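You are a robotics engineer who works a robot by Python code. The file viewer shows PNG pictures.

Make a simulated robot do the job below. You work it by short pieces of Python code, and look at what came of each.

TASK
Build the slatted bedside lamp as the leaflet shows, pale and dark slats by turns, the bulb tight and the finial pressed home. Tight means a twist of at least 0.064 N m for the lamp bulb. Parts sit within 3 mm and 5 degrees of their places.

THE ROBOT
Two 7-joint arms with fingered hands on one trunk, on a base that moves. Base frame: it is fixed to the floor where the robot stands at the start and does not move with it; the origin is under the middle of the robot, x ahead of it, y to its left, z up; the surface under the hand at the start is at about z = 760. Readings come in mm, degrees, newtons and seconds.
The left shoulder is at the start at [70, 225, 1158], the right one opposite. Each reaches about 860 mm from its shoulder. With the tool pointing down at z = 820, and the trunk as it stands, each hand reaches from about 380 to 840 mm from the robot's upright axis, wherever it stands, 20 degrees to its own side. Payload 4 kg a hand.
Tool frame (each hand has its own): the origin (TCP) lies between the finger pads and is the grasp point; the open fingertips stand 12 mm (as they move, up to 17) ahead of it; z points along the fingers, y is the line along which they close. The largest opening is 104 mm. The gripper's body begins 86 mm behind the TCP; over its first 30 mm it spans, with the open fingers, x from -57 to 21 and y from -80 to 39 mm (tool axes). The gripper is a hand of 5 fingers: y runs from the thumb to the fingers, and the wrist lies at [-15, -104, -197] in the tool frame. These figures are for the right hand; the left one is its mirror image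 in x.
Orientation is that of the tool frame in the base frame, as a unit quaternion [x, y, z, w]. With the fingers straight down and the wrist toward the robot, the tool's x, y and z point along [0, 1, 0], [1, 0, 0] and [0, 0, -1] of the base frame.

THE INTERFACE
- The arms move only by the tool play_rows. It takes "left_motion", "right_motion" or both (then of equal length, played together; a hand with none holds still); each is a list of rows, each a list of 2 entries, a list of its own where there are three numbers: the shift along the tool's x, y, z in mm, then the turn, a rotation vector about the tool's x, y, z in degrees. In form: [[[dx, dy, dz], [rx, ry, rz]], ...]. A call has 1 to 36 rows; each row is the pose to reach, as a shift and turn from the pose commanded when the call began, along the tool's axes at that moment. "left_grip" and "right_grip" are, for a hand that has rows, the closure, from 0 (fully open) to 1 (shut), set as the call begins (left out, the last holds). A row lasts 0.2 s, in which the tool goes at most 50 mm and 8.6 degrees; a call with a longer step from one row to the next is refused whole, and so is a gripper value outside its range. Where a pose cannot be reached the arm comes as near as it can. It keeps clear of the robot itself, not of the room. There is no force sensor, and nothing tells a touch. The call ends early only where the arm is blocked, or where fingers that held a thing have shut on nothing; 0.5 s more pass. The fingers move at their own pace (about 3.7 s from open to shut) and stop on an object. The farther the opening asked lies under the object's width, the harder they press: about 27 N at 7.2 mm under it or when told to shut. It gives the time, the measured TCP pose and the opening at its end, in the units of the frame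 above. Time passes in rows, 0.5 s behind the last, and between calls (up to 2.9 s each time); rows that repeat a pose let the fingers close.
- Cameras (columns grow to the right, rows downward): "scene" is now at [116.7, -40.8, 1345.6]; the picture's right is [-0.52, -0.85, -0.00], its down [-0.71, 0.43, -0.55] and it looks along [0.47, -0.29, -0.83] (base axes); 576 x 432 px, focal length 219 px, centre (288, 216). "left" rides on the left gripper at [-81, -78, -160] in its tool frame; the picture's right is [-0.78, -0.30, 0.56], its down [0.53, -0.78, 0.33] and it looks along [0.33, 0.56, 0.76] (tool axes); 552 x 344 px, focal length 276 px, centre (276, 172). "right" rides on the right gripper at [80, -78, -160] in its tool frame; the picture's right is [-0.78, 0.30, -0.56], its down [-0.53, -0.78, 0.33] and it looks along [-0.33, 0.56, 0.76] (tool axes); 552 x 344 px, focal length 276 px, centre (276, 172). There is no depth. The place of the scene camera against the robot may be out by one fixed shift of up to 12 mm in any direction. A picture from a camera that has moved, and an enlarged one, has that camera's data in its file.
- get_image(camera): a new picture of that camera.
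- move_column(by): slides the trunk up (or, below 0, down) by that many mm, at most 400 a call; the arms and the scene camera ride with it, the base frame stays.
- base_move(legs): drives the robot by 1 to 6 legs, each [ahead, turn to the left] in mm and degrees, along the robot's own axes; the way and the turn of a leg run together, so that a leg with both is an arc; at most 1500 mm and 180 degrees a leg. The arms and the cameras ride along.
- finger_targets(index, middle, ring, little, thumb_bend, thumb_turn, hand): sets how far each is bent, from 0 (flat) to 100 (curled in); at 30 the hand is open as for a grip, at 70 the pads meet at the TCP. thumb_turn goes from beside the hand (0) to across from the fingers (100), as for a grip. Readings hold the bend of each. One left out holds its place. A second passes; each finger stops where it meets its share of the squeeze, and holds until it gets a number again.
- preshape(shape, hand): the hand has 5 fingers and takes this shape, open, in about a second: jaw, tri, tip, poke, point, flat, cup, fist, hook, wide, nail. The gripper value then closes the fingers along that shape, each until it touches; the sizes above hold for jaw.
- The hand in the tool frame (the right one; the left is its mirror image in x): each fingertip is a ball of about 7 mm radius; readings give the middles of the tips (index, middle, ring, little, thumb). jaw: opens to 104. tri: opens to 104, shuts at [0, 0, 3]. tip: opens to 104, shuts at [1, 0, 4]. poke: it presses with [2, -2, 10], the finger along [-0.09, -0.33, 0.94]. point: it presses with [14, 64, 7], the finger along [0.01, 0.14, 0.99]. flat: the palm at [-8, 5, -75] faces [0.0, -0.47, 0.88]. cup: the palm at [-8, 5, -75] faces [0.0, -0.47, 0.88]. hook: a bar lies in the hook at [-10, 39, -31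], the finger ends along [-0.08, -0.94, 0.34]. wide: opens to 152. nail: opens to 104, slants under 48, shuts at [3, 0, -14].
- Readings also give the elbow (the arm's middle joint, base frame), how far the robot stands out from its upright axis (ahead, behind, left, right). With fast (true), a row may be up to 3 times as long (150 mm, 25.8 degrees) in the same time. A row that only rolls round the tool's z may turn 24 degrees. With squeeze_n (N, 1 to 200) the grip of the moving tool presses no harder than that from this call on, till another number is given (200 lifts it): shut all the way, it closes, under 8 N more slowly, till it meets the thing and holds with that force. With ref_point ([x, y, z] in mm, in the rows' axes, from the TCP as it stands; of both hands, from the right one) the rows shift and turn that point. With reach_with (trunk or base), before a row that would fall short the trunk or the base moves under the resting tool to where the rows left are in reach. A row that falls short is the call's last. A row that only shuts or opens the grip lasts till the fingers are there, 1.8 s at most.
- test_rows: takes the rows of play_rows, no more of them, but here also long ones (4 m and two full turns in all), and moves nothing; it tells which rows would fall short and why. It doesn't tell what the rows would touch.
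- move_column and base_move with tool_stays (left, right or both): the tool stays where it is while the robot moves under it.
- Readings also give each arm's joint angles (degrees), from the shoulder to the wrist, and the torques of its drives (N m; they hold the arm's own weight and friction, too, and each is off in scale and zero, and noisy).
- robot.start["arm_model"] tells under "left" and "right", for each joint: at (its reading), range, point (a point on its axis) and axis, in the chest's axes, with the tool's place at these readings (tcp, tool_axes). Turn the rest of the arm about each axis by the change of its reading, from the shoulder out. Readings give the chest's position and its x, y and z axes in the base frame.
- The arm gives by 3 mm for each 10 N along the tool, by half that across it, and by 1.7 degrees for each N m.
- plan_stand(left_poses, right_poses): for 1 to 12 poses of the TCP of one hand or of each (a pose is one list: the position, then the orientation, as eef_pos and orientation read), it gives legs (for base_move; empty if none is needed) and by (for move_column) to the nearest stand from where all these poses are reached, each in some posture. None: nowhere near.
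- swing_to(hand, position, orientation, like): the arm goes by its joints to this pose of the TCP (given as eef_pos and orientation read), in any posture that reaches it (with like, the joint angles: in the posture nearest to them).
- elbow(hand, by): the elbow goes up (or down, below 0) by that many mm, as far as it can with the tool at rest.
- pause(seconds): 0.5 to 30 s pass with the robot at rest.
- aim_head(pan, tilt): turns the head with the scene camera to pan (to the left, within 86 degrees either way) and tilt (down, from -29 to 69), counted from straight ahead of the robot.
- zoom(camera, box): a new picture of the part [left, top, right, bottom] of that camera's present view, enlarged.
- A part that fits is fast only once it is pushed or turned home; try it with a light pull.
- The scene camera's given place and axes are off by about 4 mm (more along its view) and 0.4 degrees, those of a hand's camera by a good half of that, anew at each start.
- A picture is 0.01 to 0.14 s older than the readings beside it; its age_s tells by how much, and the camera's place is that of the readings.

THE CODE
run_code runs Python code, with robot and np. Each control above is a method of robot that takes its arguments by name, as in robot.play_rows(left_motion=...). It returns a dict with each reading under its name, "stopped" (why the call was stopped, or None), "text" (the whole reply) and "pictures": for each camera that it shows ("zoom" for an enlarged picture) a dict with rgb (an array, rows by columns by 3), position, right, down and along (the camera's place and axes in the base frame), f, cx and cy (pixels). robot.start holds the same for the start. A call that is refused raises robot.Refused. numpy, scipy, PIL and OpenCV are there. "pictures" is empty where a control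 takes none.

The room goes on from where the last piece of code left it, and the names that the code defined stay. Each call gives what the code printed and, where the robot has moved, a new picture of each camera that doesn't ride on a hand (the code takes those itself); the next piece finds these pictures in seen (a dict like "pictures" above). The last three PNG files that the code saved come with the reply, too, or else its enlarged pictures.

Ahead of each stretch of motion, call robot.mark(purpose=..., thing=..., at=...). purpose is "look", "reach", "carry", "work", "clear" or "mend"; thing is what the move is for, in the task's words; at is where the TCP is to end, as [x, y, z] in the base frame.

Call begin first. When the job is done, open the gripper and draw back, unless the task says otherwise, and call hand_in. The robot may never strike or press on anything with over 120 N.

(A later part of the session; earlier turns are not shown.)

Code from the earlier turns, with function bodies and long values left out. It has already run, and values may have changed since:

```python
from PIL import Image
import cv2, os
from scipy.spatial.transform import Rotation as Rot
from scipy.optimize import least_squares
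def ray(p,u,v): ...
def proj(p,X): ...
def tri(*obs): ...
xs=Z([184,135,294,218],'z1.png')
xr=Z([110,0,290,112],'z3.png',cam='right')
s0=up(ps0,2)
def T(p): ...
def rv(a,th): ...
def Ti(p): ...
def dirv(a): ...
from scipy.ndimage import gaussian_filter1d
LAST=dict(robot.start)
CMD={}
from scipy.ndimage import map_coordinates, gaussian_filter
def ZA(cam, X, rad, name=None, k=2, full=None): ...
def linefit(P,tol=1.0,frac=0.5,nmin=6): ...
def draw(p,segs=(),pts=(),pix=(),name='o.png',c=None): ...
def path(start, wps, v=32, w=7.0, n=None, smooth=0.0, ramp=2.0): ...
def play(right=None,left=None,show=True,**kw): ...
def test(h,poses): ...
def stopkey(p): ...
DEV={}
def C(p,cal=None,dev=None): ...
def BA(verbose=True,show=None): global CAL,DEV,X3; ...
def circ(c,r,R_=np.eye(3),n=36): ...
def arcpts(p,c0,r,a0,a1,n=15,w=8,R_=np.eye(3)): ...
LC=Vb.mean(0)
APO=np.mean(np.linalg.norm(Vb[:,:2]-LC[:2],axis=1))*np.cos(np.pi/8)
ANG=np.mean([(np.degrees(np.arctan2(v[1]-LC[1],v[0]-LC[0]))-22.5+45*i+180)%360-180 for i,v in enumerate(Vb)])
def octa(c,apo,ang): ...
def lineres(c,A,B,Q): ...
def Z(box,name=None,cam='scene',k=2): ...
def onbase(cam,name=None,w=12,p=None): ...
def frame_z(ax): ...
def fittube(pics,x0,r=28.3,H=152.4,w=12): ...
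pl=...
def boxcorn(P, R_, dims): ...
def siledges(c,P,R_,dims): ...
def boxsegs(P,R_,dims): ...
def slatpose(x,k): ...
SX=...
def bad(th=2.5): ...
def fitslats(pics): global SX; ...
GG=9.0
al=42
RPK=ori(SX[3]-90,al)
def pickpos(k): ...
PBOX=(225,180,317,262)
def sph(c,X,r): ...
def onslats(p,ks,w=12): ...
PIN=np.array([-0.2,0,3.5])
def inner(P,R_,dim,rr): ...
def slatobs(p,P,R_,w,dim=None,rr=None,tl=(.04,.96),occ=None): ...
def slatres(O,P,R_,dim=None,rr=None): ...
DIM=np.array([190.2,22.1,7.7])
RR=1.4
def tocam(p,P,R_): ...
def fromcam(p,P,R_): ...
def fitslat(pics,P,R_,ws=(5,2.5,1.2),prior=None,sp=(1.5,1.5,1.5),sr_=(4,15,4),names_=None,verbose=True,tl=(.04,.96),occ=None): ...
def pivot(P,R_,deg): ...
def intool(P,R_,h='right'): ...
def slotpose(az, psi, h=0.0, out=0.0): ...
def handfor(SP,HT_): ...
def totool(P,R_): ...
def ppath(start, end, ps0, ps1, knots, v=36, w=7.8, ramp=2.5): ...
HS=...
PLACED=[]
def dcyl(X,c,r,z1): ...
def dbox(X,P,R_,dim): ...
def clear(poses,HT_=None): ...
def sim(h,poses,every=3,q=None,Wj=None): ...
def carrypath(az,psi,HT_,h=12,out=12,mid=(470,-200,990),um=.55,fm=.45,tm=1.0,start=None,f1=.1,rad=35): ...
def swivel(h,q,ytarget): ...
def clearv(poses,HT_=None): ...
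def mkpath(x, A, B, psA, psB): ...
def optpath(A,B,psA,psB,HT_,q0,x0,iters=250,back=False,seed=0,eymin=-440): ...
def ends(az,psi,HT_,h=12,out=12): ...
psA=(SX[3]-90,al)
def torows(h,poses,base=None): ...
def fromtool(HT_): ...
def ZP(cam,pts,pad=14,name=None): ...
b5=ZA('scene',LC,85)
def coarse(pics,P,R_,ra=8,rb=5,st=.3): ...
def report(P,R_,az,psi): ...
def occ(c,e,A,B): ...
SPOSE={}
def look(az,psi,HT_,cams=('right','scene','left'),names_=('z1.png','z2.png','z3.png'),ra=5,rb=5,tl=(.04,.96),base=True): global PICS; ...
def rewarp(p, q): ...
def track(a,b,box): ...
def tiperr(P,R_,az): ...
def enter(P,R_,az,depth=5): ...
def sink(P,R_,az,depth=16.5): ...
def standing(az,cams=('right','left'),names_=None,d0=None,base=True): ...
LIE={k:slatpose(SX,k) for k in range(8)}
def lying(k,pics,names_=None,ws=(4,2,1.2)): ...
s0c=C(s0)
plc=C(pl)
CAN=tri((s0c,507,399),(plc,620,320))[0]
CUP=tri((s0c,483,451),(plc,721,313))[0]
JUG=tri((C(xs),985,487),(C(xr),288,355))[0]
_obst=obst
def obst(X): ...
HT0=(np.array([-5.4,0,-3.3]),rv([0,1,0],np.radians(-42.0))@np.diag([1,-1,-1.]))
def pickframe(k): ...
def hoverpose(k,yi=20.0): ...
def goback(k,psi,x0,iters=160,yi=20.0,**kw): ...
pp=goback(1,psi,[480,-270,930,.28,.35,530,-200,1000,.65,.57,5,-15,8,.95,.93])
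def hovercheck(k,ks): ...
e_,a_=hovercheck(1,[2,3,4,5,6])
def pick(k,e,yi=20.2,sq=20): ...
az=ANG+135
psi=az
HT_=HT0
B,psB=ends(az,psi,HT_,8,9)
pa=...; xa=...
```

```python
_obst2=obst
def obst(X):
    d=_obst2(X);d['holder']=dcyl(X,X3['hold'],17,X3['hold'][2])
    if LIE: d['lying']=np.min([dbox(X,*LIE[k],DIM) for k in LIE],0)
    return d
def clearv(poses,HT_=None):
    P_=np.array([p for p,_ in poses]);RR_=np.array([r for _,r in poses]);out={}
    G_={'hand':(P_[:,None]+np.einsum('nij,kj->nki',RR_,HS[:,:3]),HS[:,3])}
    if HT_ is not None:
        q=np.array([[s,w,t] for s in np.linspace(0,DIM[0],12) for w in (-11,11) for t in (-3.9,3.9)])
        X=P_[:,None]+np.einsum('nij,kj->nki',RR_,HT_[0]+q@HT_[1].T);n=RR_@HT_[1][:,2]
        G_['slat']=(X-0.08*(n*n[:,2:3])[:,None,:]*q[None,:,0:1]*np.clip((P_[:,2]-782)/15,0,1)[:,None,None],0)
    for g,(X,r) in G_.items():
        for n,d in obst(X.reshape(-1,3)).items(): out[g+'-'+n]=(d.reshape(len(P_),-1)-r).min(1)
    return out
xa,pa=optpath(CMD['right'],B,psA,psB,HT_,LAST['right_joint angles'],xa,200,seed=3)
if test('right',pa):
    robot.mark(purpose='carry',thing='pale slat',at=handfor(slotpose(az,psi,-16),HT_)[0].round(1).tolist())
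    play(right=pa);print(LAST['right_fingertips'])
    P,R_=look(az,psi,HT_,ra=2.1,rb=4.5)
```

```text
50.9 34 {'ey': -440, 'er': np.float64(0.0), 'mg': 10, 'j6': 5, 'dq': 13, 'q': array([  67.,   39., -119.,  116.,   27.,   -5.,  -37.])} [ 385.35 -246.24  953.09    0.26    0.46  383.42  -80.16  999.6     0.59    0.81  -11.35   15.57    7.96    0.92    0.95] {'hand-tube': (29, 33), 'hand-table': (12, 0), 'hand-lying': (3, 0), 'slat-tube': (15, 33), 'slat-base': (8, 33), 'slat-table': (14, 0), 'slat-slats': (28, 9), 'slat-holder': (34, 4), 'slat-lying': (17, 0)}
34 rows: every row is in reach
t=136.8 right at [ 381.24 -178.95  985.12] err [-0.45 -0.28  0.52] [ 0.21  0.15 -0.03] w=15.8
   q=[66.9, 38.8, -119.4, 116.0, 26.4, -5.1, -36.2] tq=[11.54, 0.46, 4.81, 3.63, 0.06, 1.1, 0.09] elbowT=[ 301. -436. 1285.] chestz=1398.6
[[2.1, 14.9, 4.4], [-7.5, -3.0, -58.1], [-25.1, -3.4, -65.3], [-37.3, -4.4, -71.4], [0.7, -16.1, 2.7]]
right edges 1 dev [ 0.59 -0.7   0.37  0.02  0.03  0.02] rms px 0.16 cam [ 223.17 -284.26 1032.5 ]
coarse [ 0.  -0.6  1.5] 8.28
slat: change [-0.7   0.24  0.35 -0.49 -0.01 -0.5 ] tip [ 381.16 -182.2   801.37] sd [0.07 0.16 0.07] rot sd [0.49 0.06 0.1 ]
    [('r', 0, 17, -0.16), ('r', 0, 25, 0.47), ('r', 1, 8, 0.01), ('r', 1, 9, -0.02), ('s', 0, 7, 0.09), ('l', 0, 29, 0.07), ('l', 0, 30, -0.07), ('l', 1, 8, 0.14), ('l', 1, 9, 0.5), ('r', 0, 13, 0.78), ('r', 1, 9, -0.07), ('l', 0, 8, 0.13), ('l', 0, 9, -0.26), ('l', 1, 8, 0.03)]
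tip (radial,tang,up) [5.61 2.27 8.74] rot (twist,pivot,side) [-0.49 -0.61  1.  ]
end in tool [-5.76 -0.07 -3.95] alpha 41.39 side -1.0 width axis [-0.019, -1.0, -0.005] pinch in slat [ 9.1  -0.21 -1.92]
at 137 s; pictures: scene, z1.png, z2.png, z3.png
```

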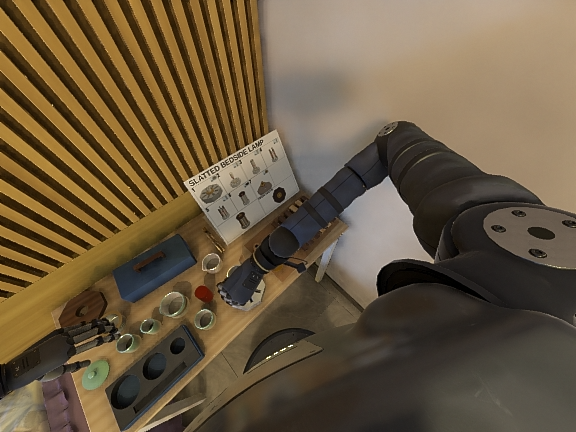

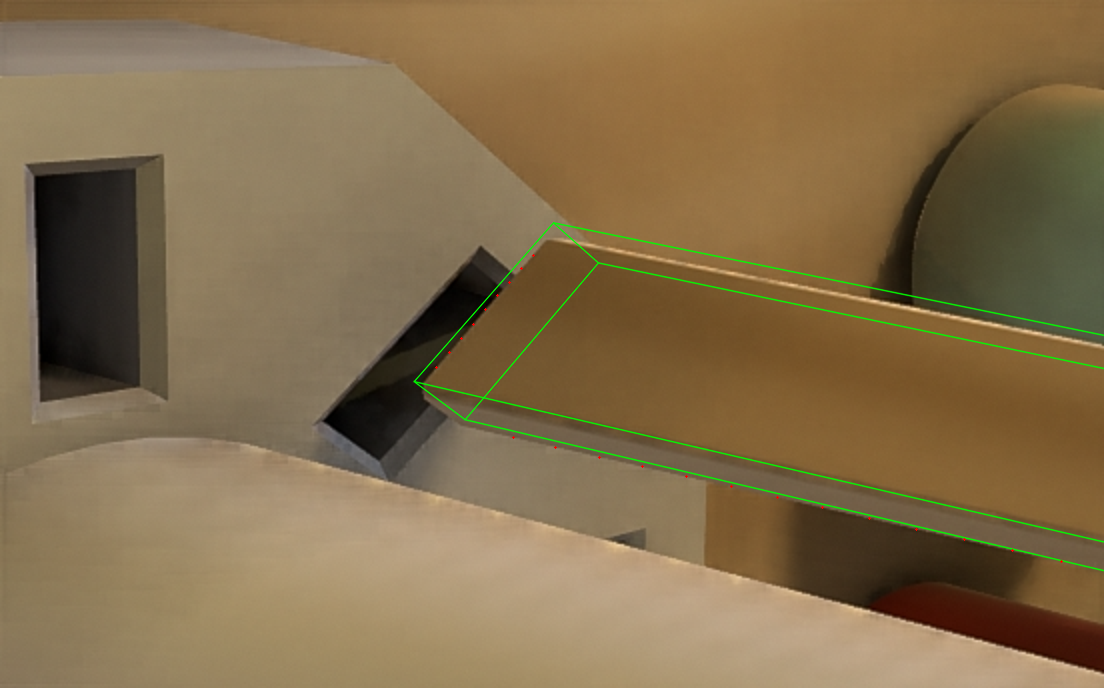

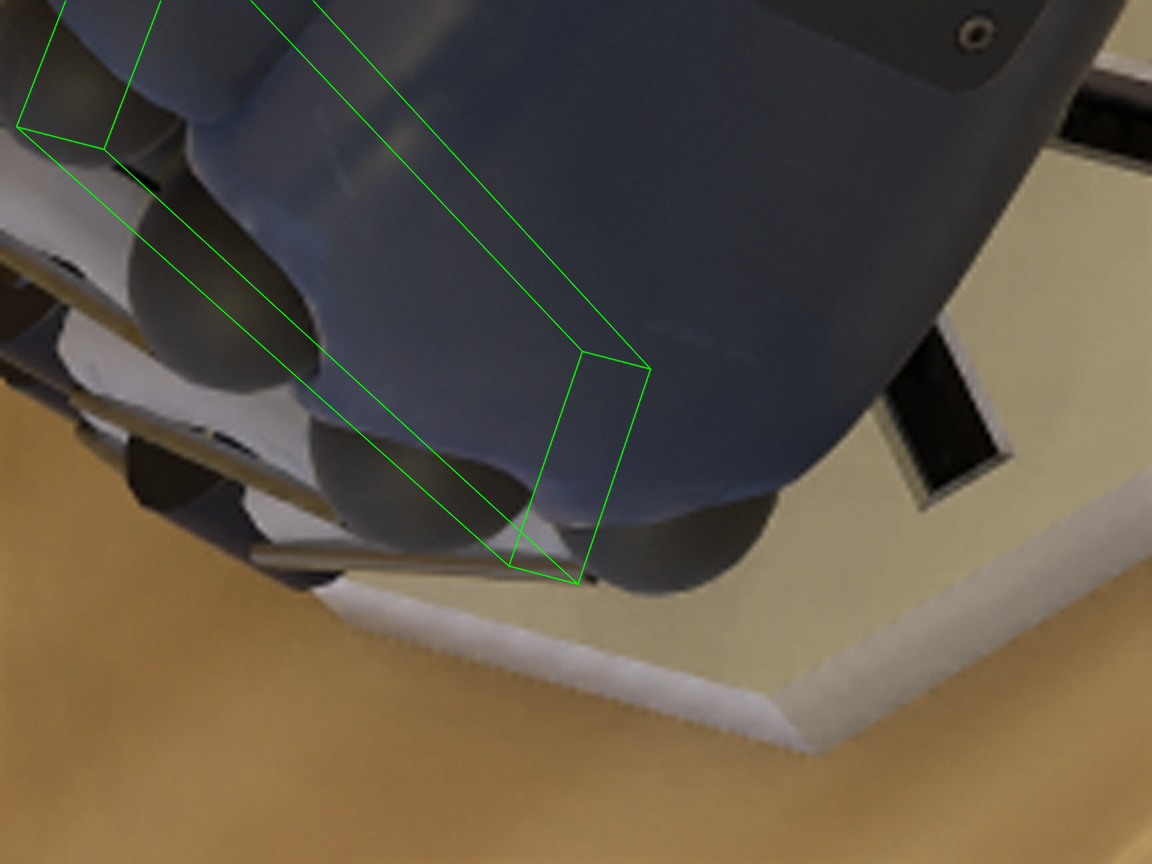

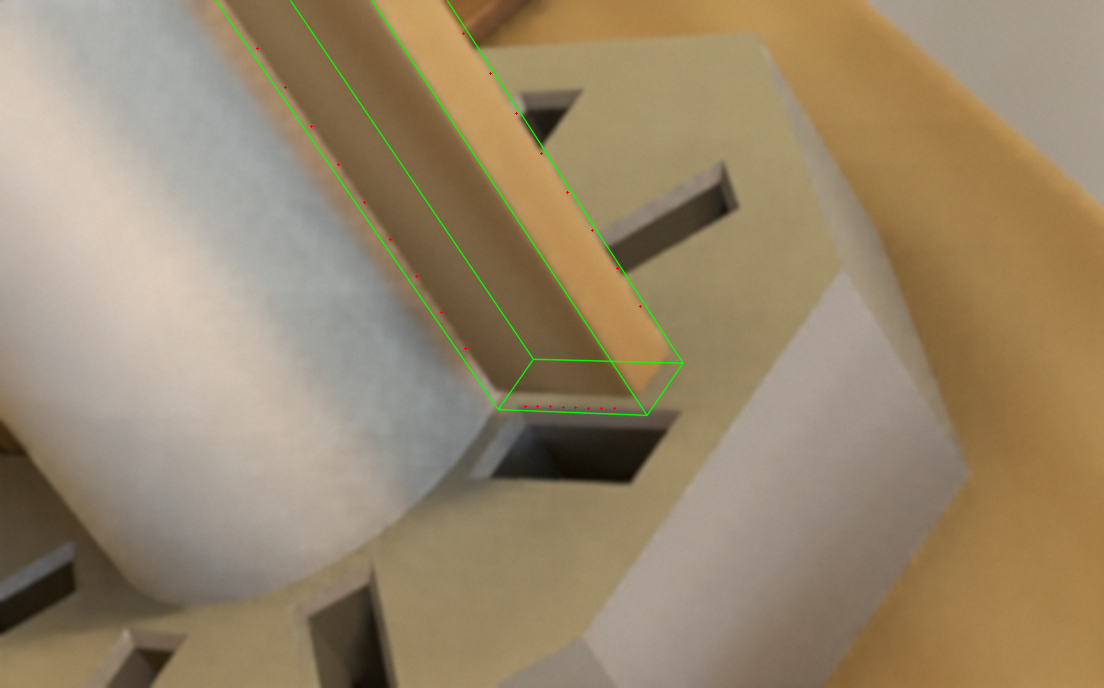

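```python
def edgepts(p,A,B,n=20,w=8,t0=0.08,t1=0.92,sig=1.5,c=None,minmag=1.0,inside=None):
    c=c or C(p)
    if '_sm' not in p: p['_sm']=np.stack([gaussian_filter(p['rgb'][...,i].astype(np.float32),sig) for i in range(3)],-1)
    a,b=proj(c,A),proj(c,B);d=(b-a)/np.linalg.norm(b-a);nn=np.array([-d[1],d[0]])
    if inside is not None and (proj(c,inside)-a)@nn>0: nn=-nn
    H,W=p['rgb'].shape[:2];out=[];s=np.arange(-w,w+.01,0.25)
    for t in np.linspace(t0,t1,n):
        m_=proj(c,np.asarray(A)*(1-t)+np.asarray(B)*t)
        if not(w+3<m_[0]<W-w-3 and w+3<m_[1]<H-w-3): continue
        prof=0
        for e in (-3,-1.5,0,1.5,3):
            Q=m_+s[:,None]*nn+e*d-0.5
            prof=prof+np.stack([map_coordinates(p['_sm'][...,i],[Q[:,1],Q[:,0]],order=1) for i in range(3)],-1)/5
        g=np.linalg.norm(gaussian_filter1d(prof,3,axis=0,order=1,mode='nearest'),axis=1)*4
        i=int(np.argmax(g))
        if inside is not None:
            L=[j for j in range(4,len(s)-4) if g[j]>=g[max(0,j-12):j+13].max() and g[j]>max(.3*g[i],1.5)]
            if L: i=L[0]
        if 3<i<len(s)-4 and g[i]>minmag: out.append(m_+s[i]*nn)
    return np.array(out)
def landmarks(c):
    V=octa(LC,APO,ANG);E=[];dz=np.array([0,0,32.8])
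    for i in range(8):
        A,B=V[i],V[(i+1)%8];m_=(A+B)/2;nrm=(m_-LC)/APO;sc_=(m_-c['position'])@c['along']/c['f']
        if (c['position']-m_)@nrm>0:
            wmm=abs(lineres(c,A,B,proj(c,m_-dz)))*sc_
            if wmm>4: E.append((A,B,1.0))
        else: E.append((A,B,1.0))
    for i in range(8):
        a=ANG+45*i
        if any(abs((a-b+180)%360-180)<5 for b in PLACED+[CURAZ]): continue
        r,t=dirv(a),dirv(a+90);m0=LC+r*45.15
        for nrm,alo,h0,h1 in ((t,r,4.3,11.35),(-t,r,4.3,11.35),(r,t,11.35,4.3),(-r,t,11.35,4.3)):
            v=c['position']-(m0+nrm*h0)
            if v@nrm<0.45*v[2]: continue
            m_=m0+nrm*h0-[0,0,1.4] if v@nrm<v[2] else m0+nrm*(h0+1.4)
            E.append((m_-alo*h1,m_+alo*h1,2.0))
    return E
CURAZ=az
def onbase(cam,name=None,p=None,held=None,quiet=False):
    p=p or ZA(cam,LC,80);k=stopkey(p);DEV.pop(k,None);x=np.zeros(6)
    for w in (2.6,1.0):
        c=C(p);O=[]
        for A,B,sg in landmarks(c):
            sc_=((A+B)/2-c['position'])@c['along']/c['f'];n=20 if sg==1 else 9
            E=edgepts(p,A,B,w=max(5,w/sc_),n=n,c=c);E=np.array([e for e in E if not occ(c,e,A,B)])
            L=linefit(E,nmin=6,frac=.4)
            if L is not None: O.append((A,B,L[2],sc_/(.1*sg)))
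        def res(d):
            c=C(p,dev={k:x+d});r=[lineres(c,A,B,Q)*s for A,B,Q,s in O];r=np.array([[e[:len(e)//2].mean(),e[len(e)//2:].mean()] for e in r]).ravel()
            f=2*w;return np.concatenate([np.sign(r)*f*np.sqrt(np.log1p((r/f)**2)),(x+d)[:3]/0.8,(x+d)[3:]/0.08])
        so=least_squares(res,np.zeros(6),jac='3-point');x=x+so.x;DEV[k]=x
    if not quiet: print(cam,'edges',len(O),'dev',x,'res',np.round(so.fun[:-6].reshape(-1,2).mean(1),1))
    if name: draw(p,[(A,B) for A,B,_,_ in O],pix=[q for o in O for q in o[2]],name=name)
    return p
def slatobs(p,P,R_,w,dim=None,rr=None,tl=(.04,.96),occ=None):
    dim=DIM if dim is None else dim;rr=RR if rr is None else rr
    c=C(p);I=inner(P,R_,dim,rr);K=boxcorn(*I);ctr=P+R_[:,0]*dim[0]/2;O=[]
    for a,b,ax in siledges(c,*I):
        if ax==2: continue
        foot=ax==1 and a[0]==1 and R_[2,0]<-.9
        if foot and K[a][2]<LC[2]+1: continue
        A,B=K[a],K[b];n=np.cross(A-c['position'],B-c['position']);n/=np.linalg.norm(n)
        sg=1 if n@(A-ctr)>0 else -1
        wp=float(np.clip(w*c['f']/((A+B)/2-c['position']).dot(c['along']),4,45))
        E=edgepts(p,A+sg*n*rr,B+sg*n*rr,w=wp,n=36 if ax==0 else 9,t0=tl[0] if ax==0 else .1,t1=tl[1] if ax==0 else .9,c=c,minmag=.8,inside=ctr if foot else None)
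        if occ is not None and len(E): E=np.array([e for e in E if not occ(c,e,A,B)])
        L=linefit(E,nmin=7 if ax==0 else 6,frac=.3)
        if L is not None: O.append(dict(p=p,c=c,a=a,b=b,ax=ax,sg=sg,Q=L[2],D=np.array([ray(c,*q)[1] for q in L[2]])))
    return O
onbase('left');onbase('right','z1.png')
P,R_=look(az,psi,HT_,cams=('right','left'),ra=2.1,rb=4.5,names_=('z2.png','z3.png'),base=False)
```

```text
left edges 13 dev [ 0.81  0.53 -0.44 -0.03 -0.07  0.11] res [ 0.5  1.1 -0.3  0.1  0.4 -0.3 -1.   0.8  0.   0.4 -0.2 -0.9 -0.4]
right edges 3 dev [ 0.32  0.73 -0.08 -0.01  0.02 -0.03] res [-1.7  3.9  0.4]
coarse [ 0.  -2.1  3. ] 7.35
slat: change [ 0.55  1.9   1.34 -0.91  0.63 -1.  ] tip [ 378.24 -187.61  800.4 ] sd [0.09 0.16 0.09] rot sd [0.47 0.08 0.1 ]
    [('r', 0, 25, -0.16), ('r', 0, 34, -0.06), ('r', 1, 9, 0.13), ('r', 1, 9, 0.09), ('l', 0, 33, 0.16), ('l', 0, 36, 0.02), ('l', 1, 7, 0.02), ('l', 1, 6, 0.92), ('r', 0, 9, -0.52), ('r', 0, 17, -0.16), ('r', 1, 7, 0.09), ('l', 0, 8, 0.04), ('l', 0, 12, 0.05)]
tip (radial,tang,up) [0.75 6.04 7.77] rot (twist,pivot,side) [-0.91 -1.5   1.99]
end in tool [-4.34 -1.61 -3.87] alpha 40.52 side -2.0 width axis [-0.037, -0.999, -0.011] pinch in slat [ 7.87 -1.84 -2.94]
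at 137 s; pictures: z1.png, z2.png, z3.png
```

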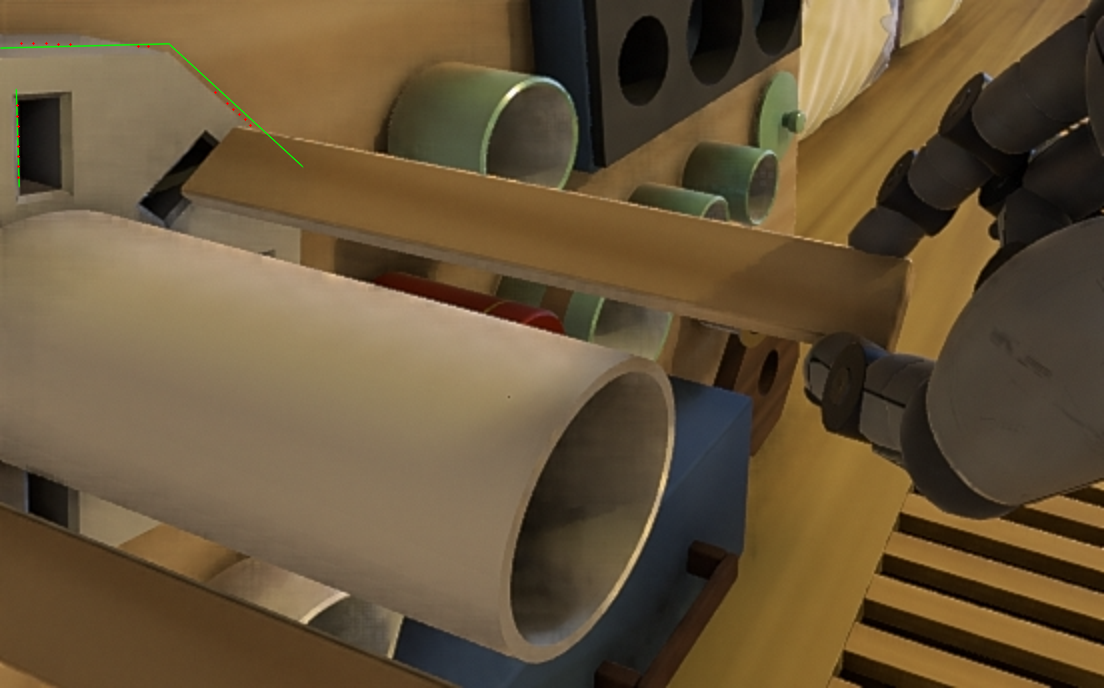

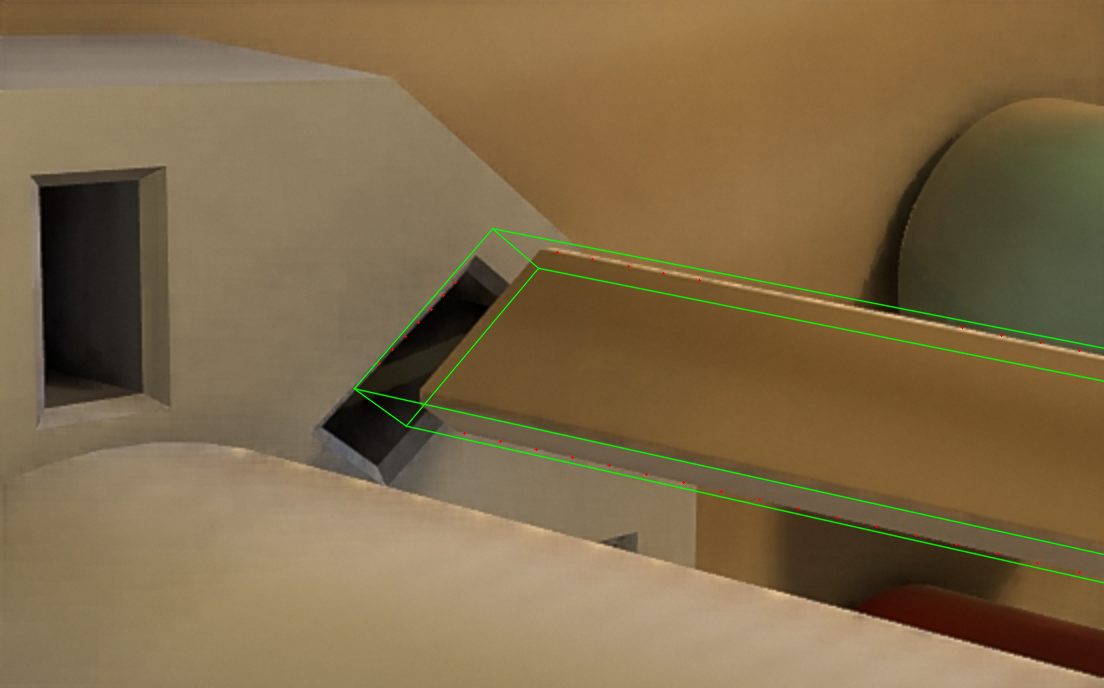

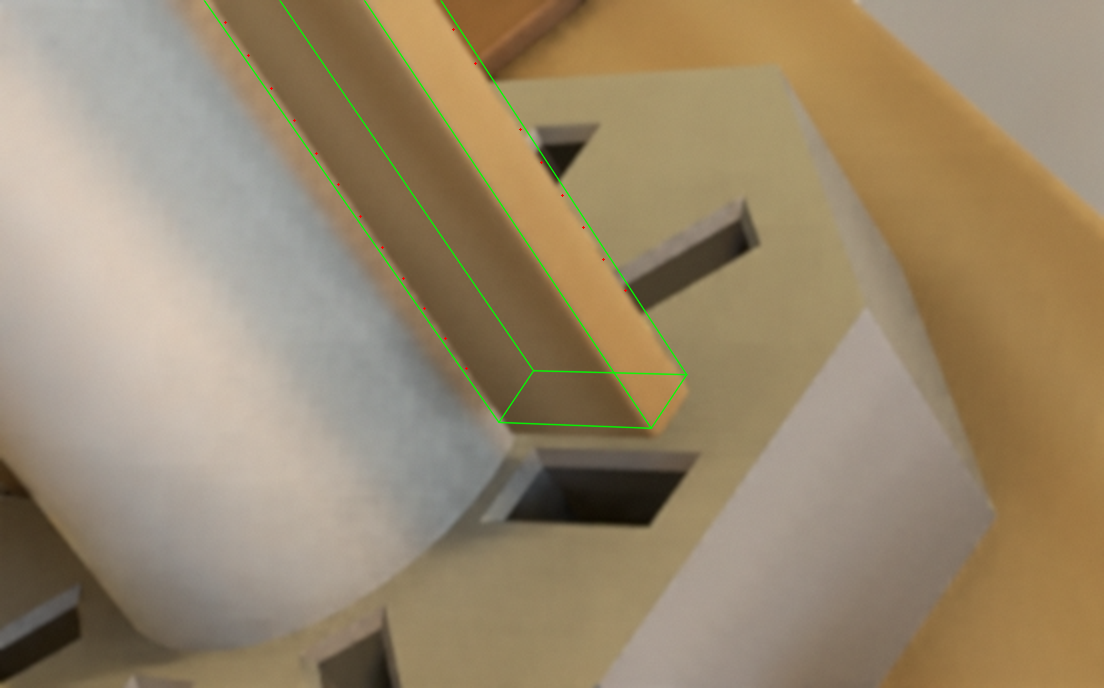

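```python
def coarse(pics,P,R_,ra=8,rb=5,st=.2):
    g=np.array([GG,0,0]);piv=P+R_@g;A=np.arange(-ra,ra+.01,st);B_=np.arange(-rb,rb+.01,st)
    AB=np.array([(0,a,b) for a in A for b in B_]);Rs=R_@Rot.from_rotvec(np.radians(AB)).as_matrix();score=np.zeros(len(AB))
    for p in pics:
        c=C(p);sig=max(1.5,0.9*c['f']/((piv+R_[:,0]*120-c['position'])@c['along']))
        im=np.log(p['rgb'].astype(np.float32)+20);sm=cv2.GaussianBlur(im,(0,0),1.5)
        gx=np.stack([gaussian_filter(im[...,i],sig,order=(0,1)) for i in range(3)],-1)*sig;gy=np.stack([gaussian_filter(im[...,i],sig,order=(1,0)) for i in range(3)],-1)*sig
        dm=DIM-.8;K=boxcorn(np.array([.4,0,0]),np.eye(3),dm);H,W=im.shape[:2]
        def px(L):
            U=proj(c,piv+np.einsum('nij,kj->nki',Rs,L-g));X=P+L@R_.T
            vis=np.array([not occ(c,proj(c,x),x,x+[.1,.2,1]) for x in X])
            ok=(U[...,0]>0)&(U[...,0]<W-1)&(U[...,1]>0)&(U[...,1]<H-1)&vis
            return U,ok,np.clip(U[...,0].astype(int),0,W-1),np.clip(U[...,1].astype(int),0,H-1)
        for a,b,ax in siledges(c,P,R_,dm):
            if ax==2 or (ax==1 and a[0]==0): continue
            t=np.linspace(.3,.97,24) if ax==0 else np.linspace(.1,.9,10)
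            L=K[a]+t[:,None]*(K[b]-K[a]);U,ok,x,y=px(L)
            d=U[:,-1]-U[:,0];d/=np.linalg.norm(d,axis=1)[:,None]
            m_=np.linalg.norm(-gx[y,x]*d[:,1,None,None]+gy[y,x]*d[:,0,None,None],axis=-1)-np.linalg.norm(gx[y,x]*d[:,0,None,None]+gy[y,x]*d[:,1,None,None],axis=-1)*2
            score+=(.08*np.tanh(np.maximum(m_,0)/.08)*ok).sum(1)
            if ax==1:
                _,ok,x1,y1=px(L-[3,0,0]);_,_,x2,y2=px(L-[16,0,0]);score-=(np.clip(np.linalg.norm(sm[y1,x1]-sm[y2,x2],axis=-1)-.1,0,.3)*ok).sum(1)*.5
    i=int(score.argmax());print('coarse',AB[i],round(score[i],2));return piv-Rs[i]@g,Rs[i]
def rimobs(p,TC,w):
    c=C(p);sc_=(TC-c['position'])@c['along']/c['f'];a=np.degrees(np.arctan2(*(c['position']-TC)[1::-1]))
    E=arcpts(p,TC,28.3,a+95,a+265,n=30,w=max(4,w/sc_))
    return E
def rimres(c,E,TC,r=28.3):
    U=proj(c,np.array([TC+r*dirv(a) for a in np.arange(0,360,3)]));cen=U.mean(0);out=[]
    for e in E:
        i=np.argmin(np.linalg.norm((U+np.roll(U,-1,0))/2-e,axis=1));d=U[(i+1)%len(U)]-U[i];n=np.array([-d[1],d[0]])/np.linalg.norm(d);n*=np.sign(n@(U[i]-cen));out.append((e-U[i])@n)
    return np.array(out)*((TC-c['position'])@c['along']/c['f'])
TC=LC+[.3,.2,152.4];lz=ZA('left',TC,40)
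for it in range(2):
    O=[(C(p),rimobs(p,TC,1.2)) for p in (b5,lz)]
    so=least_squares(lambda x:np.concatenate([rimres(c,E,x) for c,E in O]),TC,loss='cauchy',f_scale=.15);TC=so.x
print('tube top centre',TC-LC,np.median(np.abs(so.fun)))
def onbase(cam,name=None,p=None,quiet=False):
    p=p or ZP(cam,[LC+dirv(a)*60 for a in (0,90,180,270)]+[TC+dirv(a)*20 for a in (0,90,180,270)],14);k=stopkey(p);DEV.pop(k,None);x=np.zeros(6)
    for w in (2.4,1.0):
        c=C(p);O=[]
        for A,B,sg in landmarks(c):
            sc_=((A+B)/2-c['position'])@c['along']/c['f'];n=20 if sg==1 else 9
            E=edgepts(p,A,B,w=max(4,w/sc_),n=n,c=c);E=np.array([e for e in E if not occ(c,e,A,B)])
            L=linefit(E,nmin=6,frac=.4)
            if L is not None: O.append((A,B,L[2],sc_/(.12*sg)))
        E=rimobs(p,TC,w)
        def res(d):
            c=C(p,dev={k:x+d});r=[lineres(c,A,B,Q)*s for A,B,Q,s in O];r=np.array([[e[:len(e)//2].mean(),e[len(e)//2:].mean()] for e in r]).ravel()
            ro=lambda r,f:np.sign(r)*f*np.sqrt(np.log1p((r/f)**2))
            return np.concatenate([ro(r,2*w),ro(rimres(c,E,TC)/.5,.5*w),(x+d)[:3]/0.8,(x+d)[3:]/0.08])
        so=least_squares(res,np.zeros(6),jac='3-point');x=x+so.x;DEV[k]=x
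    if not quiet: print(cam,'dev',x,'res',np.round(so.fun[:2*len(O)].reshape(-1,2).mean(1),1),'rim',len(E),round(float(np.median(np.abs(rimres(C(p),E,TC)))),2))
    if name: draw(p,[(A,B) for A,B,_,_ in O]+circ(TC,28.3),pix=[q for o in O for q in o[2]]+list(E),name=name)
    return p
P,R_=look(az,psi,HT_,cams=('right','left'),ra=2.1,rb=4.5,names_=('z2.png','z3.png'))
```

```text
tube top centre [  0.03  -0.61 150.96] 0.052444049353595215
right dev [-0.33 -1.29  0.4   0.05  0.02  0.07] res [ 0.2 -0. ] rim 25 0.55
coarse [ 0.  -0.7  1.3] 7.19
slat: change [-0.24 -1.04 -0.37 -0.76 -0.47  0.46] tip [ 380.33 -183.47  800.96] sd [0.06 0.12 0.08] rot sd [0.43 0.08 0.1 ]
    [('r', 0, 19, 0.19), ('r', 0, 33, 0.01), ('r', 1, 9, -0.74), ('r', 1, 9, 0.02), ('l', 0, 32, -0.01), ('l', 0, 36, 0.09), ('l', 1, 7, 0.08), ('l', 1, 8, -0.16), ('r', 0, 9, -0.12), ('r', 0, 16, -0.06), ('r', 1, 9, -0.02), ('l', 0, 9, -0.08), ('l', 0, 12, 0.04), ('l', 1, 9, 0.04)]
tip (radial,tang,up) [4.49 3.3  8.33] rot (twist,pivot,side) [-0.76 -1.17  1.75]
end in tool [-5.92  1.33 -3.02] alpha 40.84 side -1.76 width axis [-0.032, -0.999, -0.01] pinch in slat [ 8.63  1.08 -1.18]
at 137 s; pictures: z2.png, z3.png
```

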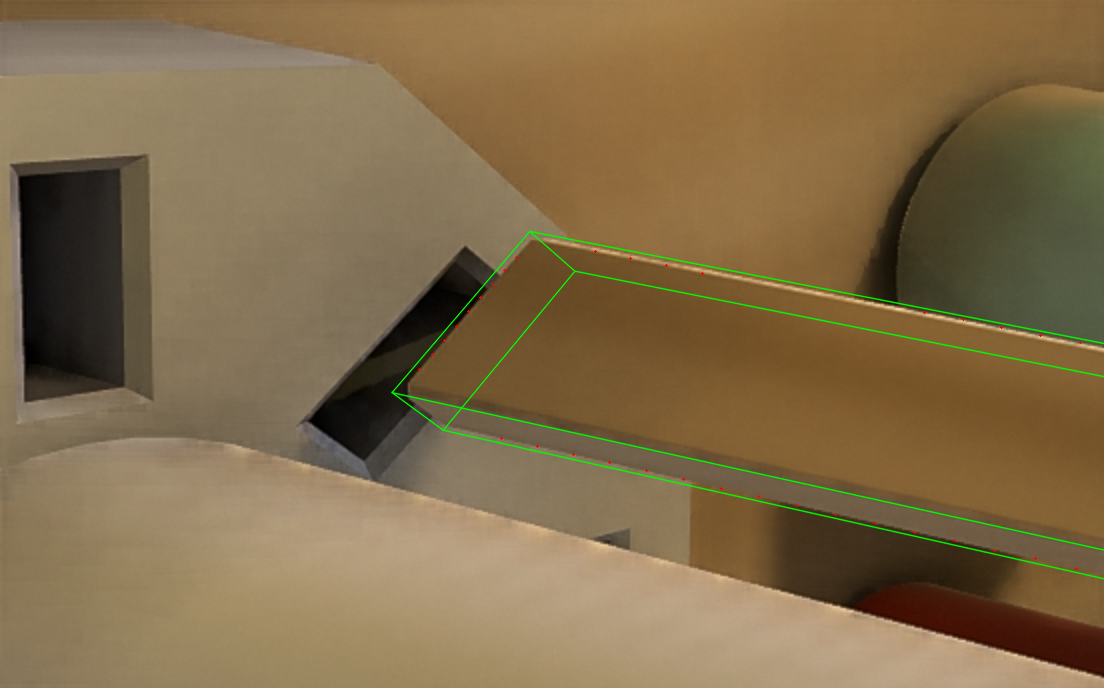

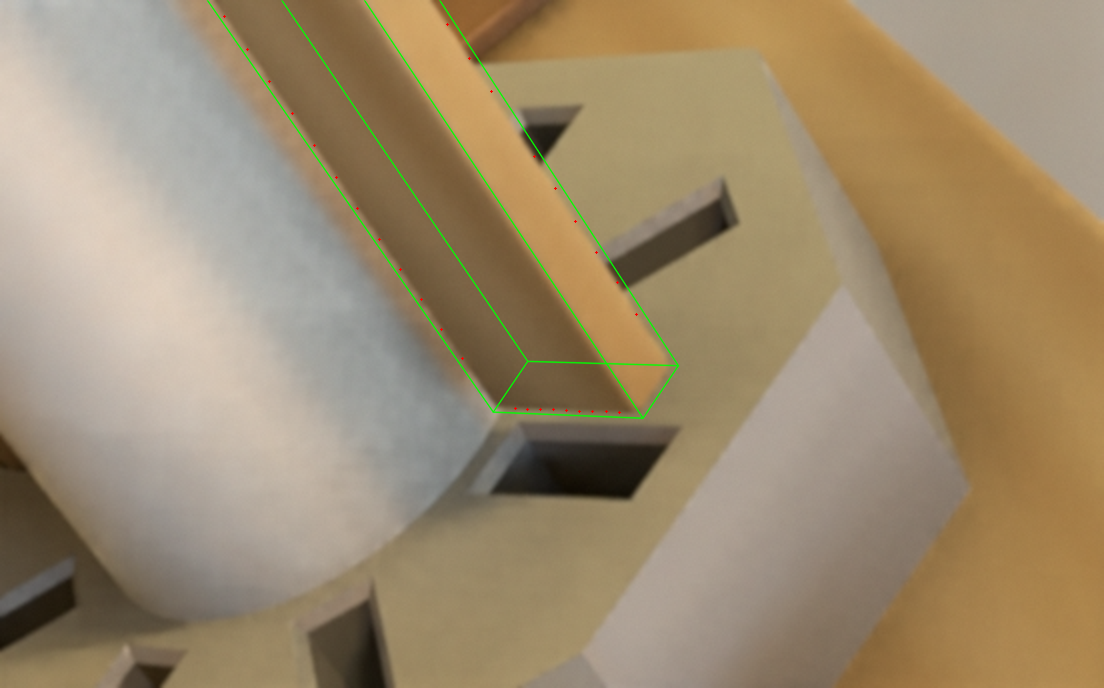

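```python
def slotsegs(az):
    r,t=dirv(az),dirv(az+90);m0=LC+r*45.15;Q=[m0+r*a*12.8+t*b*5.68 for a,b in ((1,1),(1,-1),(-1,-1),(-1,1))];return [(Q[i],Q[(i+1)%4]) for i in range(4)]
def look(az,psi,HT_,cams=('right','scene','left'),names_=('z1.png','z2.png','z3.png'),ra=2,rb=4,tl=(.04,.96),base=True):
    global PICS,CURAZ;CURAZ=az
    P,R_=fromtool(HT_)
    if base: onbase('right')
    pics=[ZP(c,list(boxcorn(P,R_,DIM).values()),16) for c in cams]
    P,R_=coarse(pics,P,R_,ra,rb)
    tp=[ZP(c,[P+R_[:,0]*(DIM[0]-8)],38) for c in cams]
    P,R_=fitslat(pics+tp,P,R_,ws=(2.0,1.3,0.9),sp=(1.5,1.5,1.5),sr_=(4,2,2),occ=occ,tl=tl);report(P,R_,az,psi)
    ims=[draw(p,boxsegs(P,R_,DIM)+slotsegs(az),name=None) for p in tp]
    ims=[im[im.shape[0]//2-260:im.shape[0]//2+260,im.shape[1]//2-250:im.shape[1]//2+250] for im in ims]
    Image.fromarray(np.hstack(ims)).save('z1.png')
    PICS=pics+tp
    return P,R_
HT_=totool(P,R_)
play(right=path(CMD['right'],[handfor(slotpose(az,psi,2.5),HT_)],v=5,w=1.5))
P,R_=look(az,psi,HT_,cams=('right','left'),ra=1,rb=3);_=onbase('right','z2.png')
```

```text
t=137.9 right at [ 381.99 -187.86  980.  ] err [-0.94  0.85  1.16] [0.18 0.34 0.24] w=16.1
   q=[66.1, 40.0, -119.7, 113.6, 25.9, -0.4, -36.5] tq=[10.8, 1.66, 5.28, 3.8, -0.03, 1.04, 0.01] elbowT=[ 296. -441. 1280.] chestz=1398.6
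right dev [-1.68 -0.7   0.32  0.02 -0.05  0.03] res [-0.  -0.1] rim 29 0.3
coarse [ 0.  -0.  -0.8] 6.75
slat: change [ 1.    0.11  0.12  0.83 -0.15  0.21] tip [ 383.43 -185.7   794.13] sd [0.06 0.14 0.08] rot sd [0.45 0.09 0.11]
    [('r', 0, 19, -0.14), ('r', 0, 27, -0.39), ('r', 1, 7, -0.64), ('r', 1, 9, 0.1), ('l', 0, 34, -0.04), ('l', 0, 36, 0.11), ('l', 1, 9, 0.5), ('l', 1, 9, 0.03), ('r', 0, 8, 0.21), ('r', 0, 16, -0.41), ('r', 1, 9, 0.04), ('l', 0, 9, -0.22), ('l', 0, 12, 0.17), ('l', 1, 9, -0.16)]
tip (radial,tang,up) [1.77 0.61 1.51] rot (twist,pivot,side) [ 0.83 -0.16 -0.59]
end in tool [-5.1   1.1  -2.44] alpha 40.68 side -1.17 width axis [-0.014, -1.0, -0.015] pinch in slat [ 7.61  0.94 -1.31]
right dev [-1.66 -0.68  0.31  0.02 -0.05  0.03] res [-0.  -0.1] rim 29 0.2
at 138 s; pictures: scene, z1.png, z2.png
```

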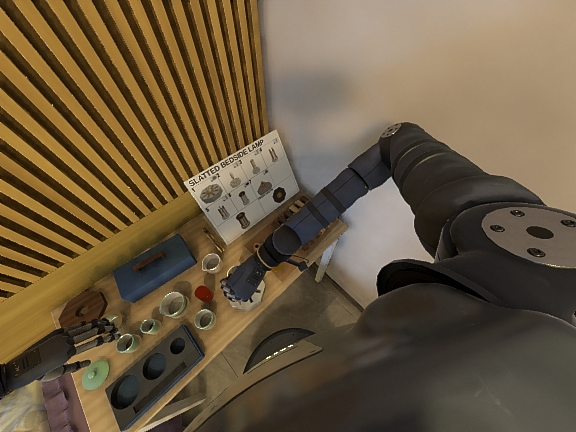

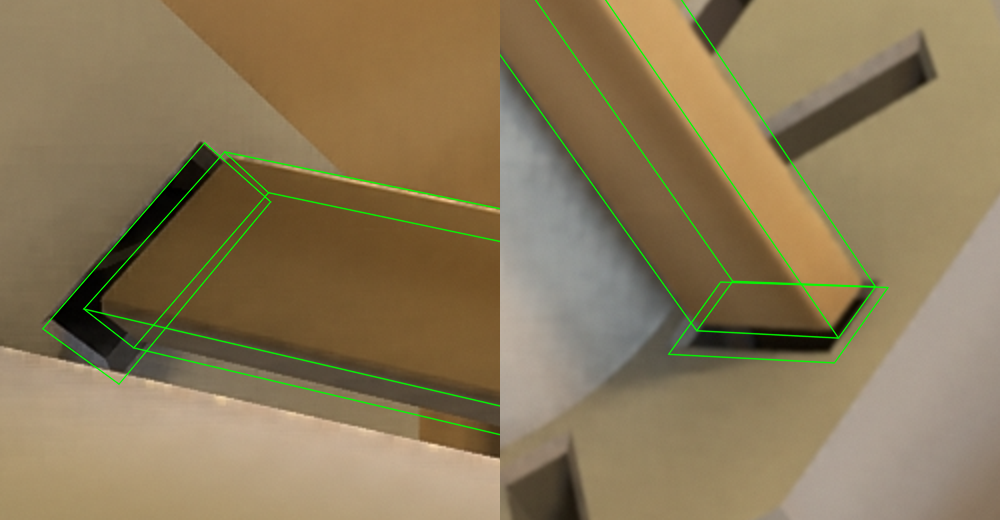

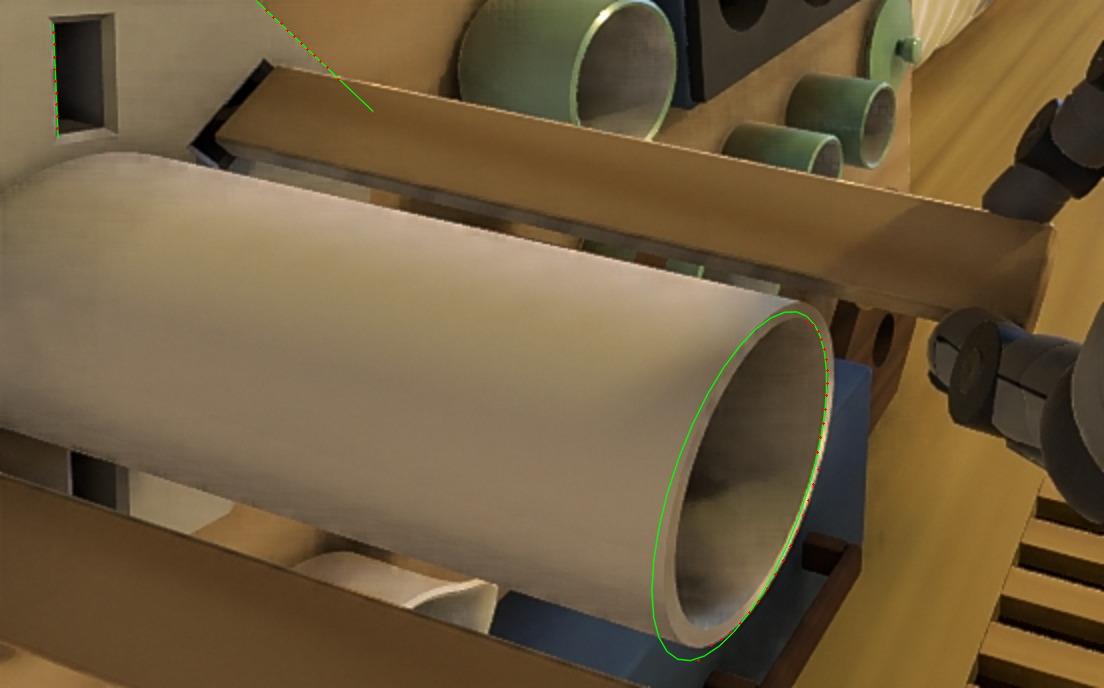

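```python
def landmarks(c):
    V=octa(LC,APO,ANG);E=[];dz=np.array([0,0,32.8])
    for i in range(8):
        A,B=V[i],V[(i+1)%8];m_=(A+B)/2;nrm=(m_-LC)/APO;sc_=(m_-c['position'])@c['along']/c['f']
        if (c['position']-m_)@nrm>0:
            if abs(lineres(c,A,B,proj(c,m_-dz)))*sc_>4: E.append((A,B,1.0))
        else: E.append((A,B,1.0))
    for i in range(8):
        a=ANG+45*i
        if any(abs((a-b+180)%360-180)<5 for b in PLACED+[CURAZ]): continue
        r,t=dirv(a),dirv(a+90);m0=LC+r*45.15
        for nrm,alo,h0,h1 in ((t,r,4.3,11.35),(-t,r,4.3,11.35),(r,t,11.35,4.3),(-r,t,11.35,4.3)):
            v=c['position']-(m0+nrm*h0)
            if v@nrm<0.45*v[2]: continue
            m_=m0+nrm*h0-[0,0,1.4] if v@nrm<v[2] else m0+nrm*(h0+1.4)
            E.append((m_-alo*h1,m_+alo*h1,2.0))
    d=c['position']-TC;d[2]=0;D=np.linalg.norm(d);d/=D;e=np.cross([0,0,1],d)
    for sg in (1,-1):
        o=TC+28.3*(d*28.3/D+sg*e*np.sqrt(1-(28.3/D)**2));E.append((o-[0,0,150],o,2.5))
    return E
def onbase(cam,name=None,p=None,quiet=False):
    p=p or ZP(cam,octa(LC,APO,ANG)+[TC+dirv(a)*20 for a in (0,90,180,270)],12);k=stopkey(p);DEV.pop(k,None);x=np.zeros(6)
    for w in (2.6,1.0):
        c=C(p);O=[]
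        for A,B,sg in landmarks(c):
            sc_=((A+B)/2-c['position'])@c['along']/c['f'];n=9 if sg==2 else 20
            E=edgepts(p,A,B,w=max(4,w/sc_),n=n,c=c)
            if sg!=2.5: E=np.array([e for e in E if not occ(c,e,A,B)])
            L=linefit(E,nmin=6,frac=.4)
            if L is not None: O.append((A,B,L[2],sc_/(.12*sg)))
        def res(d):
            c=C(p,dev={k:x+d});r=[lineres(c,A,B,Q)*s for A,B,Q,s in O];r=np.array([[e[:len(e)//2].mean(),e[len(e)//2:].mean()] for e in r]).ravel()
            f=2*w;return np.concatenate([np.sign(r)*f*np.sqrt(np.log1p((r/f)**2)),(x+d)[:3]/0.8,(x+d)[3:]/0.08])
        so=least_squares(res,np.zeros(6),jac='3-point');x=x+so.x;DEV[k]=x
    if not quiet: print(cam,'dev',x,'res',np.round(so.fun[:2*len(O)].reshape(-1,2).mean(1),1))
    if name: draw(p,[(A,B) for A,B,_,_ in O]+circ(TC,28.3),pix=[q for o in O for q in o[2]],name=name)
    return p
lz=onbase('left');x,O=fittube([b5,lz],list(LC)+[0,0],w=6);TC=np.array([x[0]+x[3]/2,x[1]+x[4]/2,LC[2]+152.4]);print(TC-LC)
P,R_=look(az,psi,HT_,cams=('right','left'),ra=1,rb=3)
HT_=totool(P,R_)
if np.linalg.norm(tiperr(P,R_,az)[:2])<3:
    enter(P,R_,az)
    onbase('left',quiet=True);P,R_=look(az,psi,HT_,cams=('right','left'),ra=.6,rb=2)
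```

```text
left dev [ 0.65  0.52  0.07 -0.03 -0.03  0.05] res [ 0.4  1.5  0.  -0.1  1.1 -1.  -1.8  1.1 -0.2  0.5  0.4 -1.1 -0.9 -0.5  2.5  2.1]
tube bottom [ 391.31 -231.93  791.94] top offset [-0.81  0.28] r 28.20666970263462 med 0.13689091632165074 143
[ -0.89   0.09 152.4 ]
right dev [-0.09 -0.   -1.43  0.01 -0.02  0.06] res [ 0.4  0.2  0.1 -0.4 -0.7]
coarse [ 0.  -0.  -0.4] 6.82
slat: change [ 1.25  1.04  0.77  0.98  0.32 -0.58] tip [ 384.24 -185.27  793.9 ] sd [0.06 0.13 0.06] rot sd [0.44 0.07 0.1 ]
    [('r', 0, 20, -0.4), ('r', 0, 34, -0.0), ('r', 1, 8, 0.02), ('r', 1, 9, -0.06), ('l', 0, 33, 0.17), ('l', 0, 36, -0.03), ('l', 1, 7, -0.09), ('l', 1, 9, 0.13), ('r', 0, 8, -0.12), ('r', 0, 16, 0.08), ('r', 1, 9, -0.11), ('l', 0, 9, 0.14), ('l', 0, 11, -0.14), ('l', 1, 9, -0.07)]
tip (radial,tang,up) [ 2.06 -0.27  1.27] rot (twist,pivot,side) [ 0.98  0.32 -0.98]
end in tool [-4.47  0.09 -2.83] alpha 41.15 side -0.78 width axis [-0.007, -1.0, -0.012] pinch in slat [ 7.38 -0.02 -1.96]
t=139.2 right at [ 381.25 -190.28  972.25] err [-1.75  0.5  -0.32] [0.24 0.23 0.14] w=16.1
   q=[65.6, 40.0, -120.0, 112.7, 25.5, 0.5, -36.7] tq=[10.97, 0.85, 5.09, 3.47, 0.08, 1.01, 0.07] elbowT=[ 297. -446. 1280.] chestz=1398.6
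right dev [ 1.11  0.61 -1.55  0.01  0.06  0.05] res [-0.1  1.   0.6 -0.8 -0.7]
coarse [ 0.  -0.2  0.4] 4.35
slat: change [-1.24 -1.31 -0.04 -0.45 -0.18  0.54] tip [ 383.42 -189.19  788.85] sd [0.19 0.3  0.08] rot sd [0.47 0.11 0.16]
    [('r', 0, 17, -0.13), ('r', 1, 6, 0.05), ('l', 0, 32, 0.06), ('l', 0, 35, -0.0), ('l', 1, 7, -0.05), ('r', 0, 8, -0.0), ('l', 0, 8, -0.03), ('l', 0, 8, -0.01)]
tip (radial,tang,up) [-1.67  1.2  -3.78] rot (twist,pivot,side) [ 0.53 -0.07 -0.04]
end in tool [-5.45  1.57 -3.54] alpha 40.77 side -1.72 width axis [-0.025, -1.0, -0.017] pinch in slat [ 8.61  1.32 -1.9 ]
at 139 s; pictures: scene, z1.png
```

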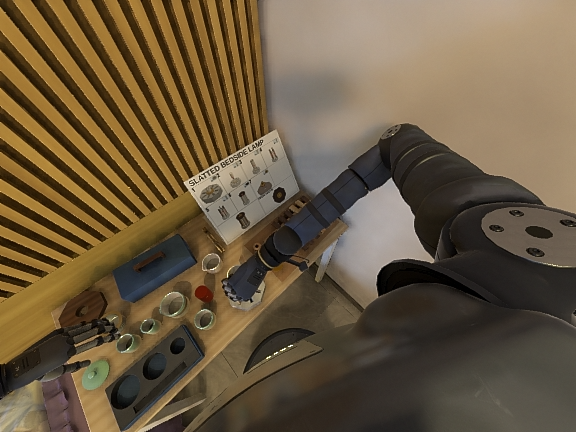

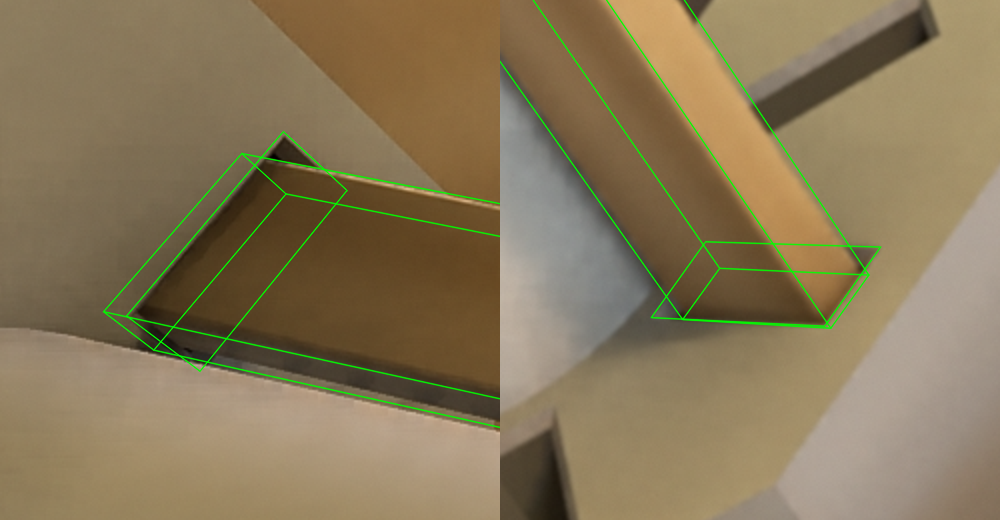

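```python
def finish(dz,dxy=(0,0),thing='pale slat',cams=('right','left')):
    p0,R0=CMD['right'];tg=p0+dirv(az)*dxy[0]+dirv(az+90)*dxy[1]-[0,0,dz]
    print({n:round(float(d.min()),1) for n,d in clearv([(tg,R0)]).items() if d.min()<25})
    play(right=path(CMD['right'],[(tg,R0)],v=5,ramp=1.5))
    ZA('left',tg,45,'z2.png')
    robot.mark(purpose='clear',thing=thing,at=(tg+[0,0,25]).round().tolist())
    play(right=[CMD['right']],right_grip=OPEN,show=False)
    if 'left' in cams: onbase('left',quiet=True)
    SPOSE[round(az)]=standing(az,cams,names_=['z1.png']+[None]*(2*len(cams)-2)+['z3.png']);PLACED.append(az)
OPEN=0.785
finish(11.5,(0.7,-0.5))
print(LAST['right_fingertips'],LAST['right_grip_width'])
```

```text
{'hand-tube': 4.5}
t=140.3 right at [ 384.02 -188.96  962.33] err [0.63 1.05 1.26] [0.14 0.13 0.25] w=16.1
   q=[64.0, 39.1, -119.6, 110.6, 25.0, 1.2, -37.0] tq=[10.95, 0.89, 4.44, 3.54, 0.1, 1.07, 0.12] elbowT=[ 296. -440. 1271.] chestz=1398.6
right dev [ 0.17  0.9  -0.6  -0.03 -0.   -0.04] res [-0.6  0.  -0.9  1.5]
100 top (radial,tang) [-4.18  1.36] depth 22.42 foot [-4.52  3.63]
[[2.2, 17.5, 4.0], [-7.5, -3.0, -58.1], [-25.1, -3.4, -65.3], [-37.3, -4.4, -71.4], [1.4, -19.1, 3.4]] 23.3
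at 141 s; pictures: scene, z2.png, z1.png, z3.png
```

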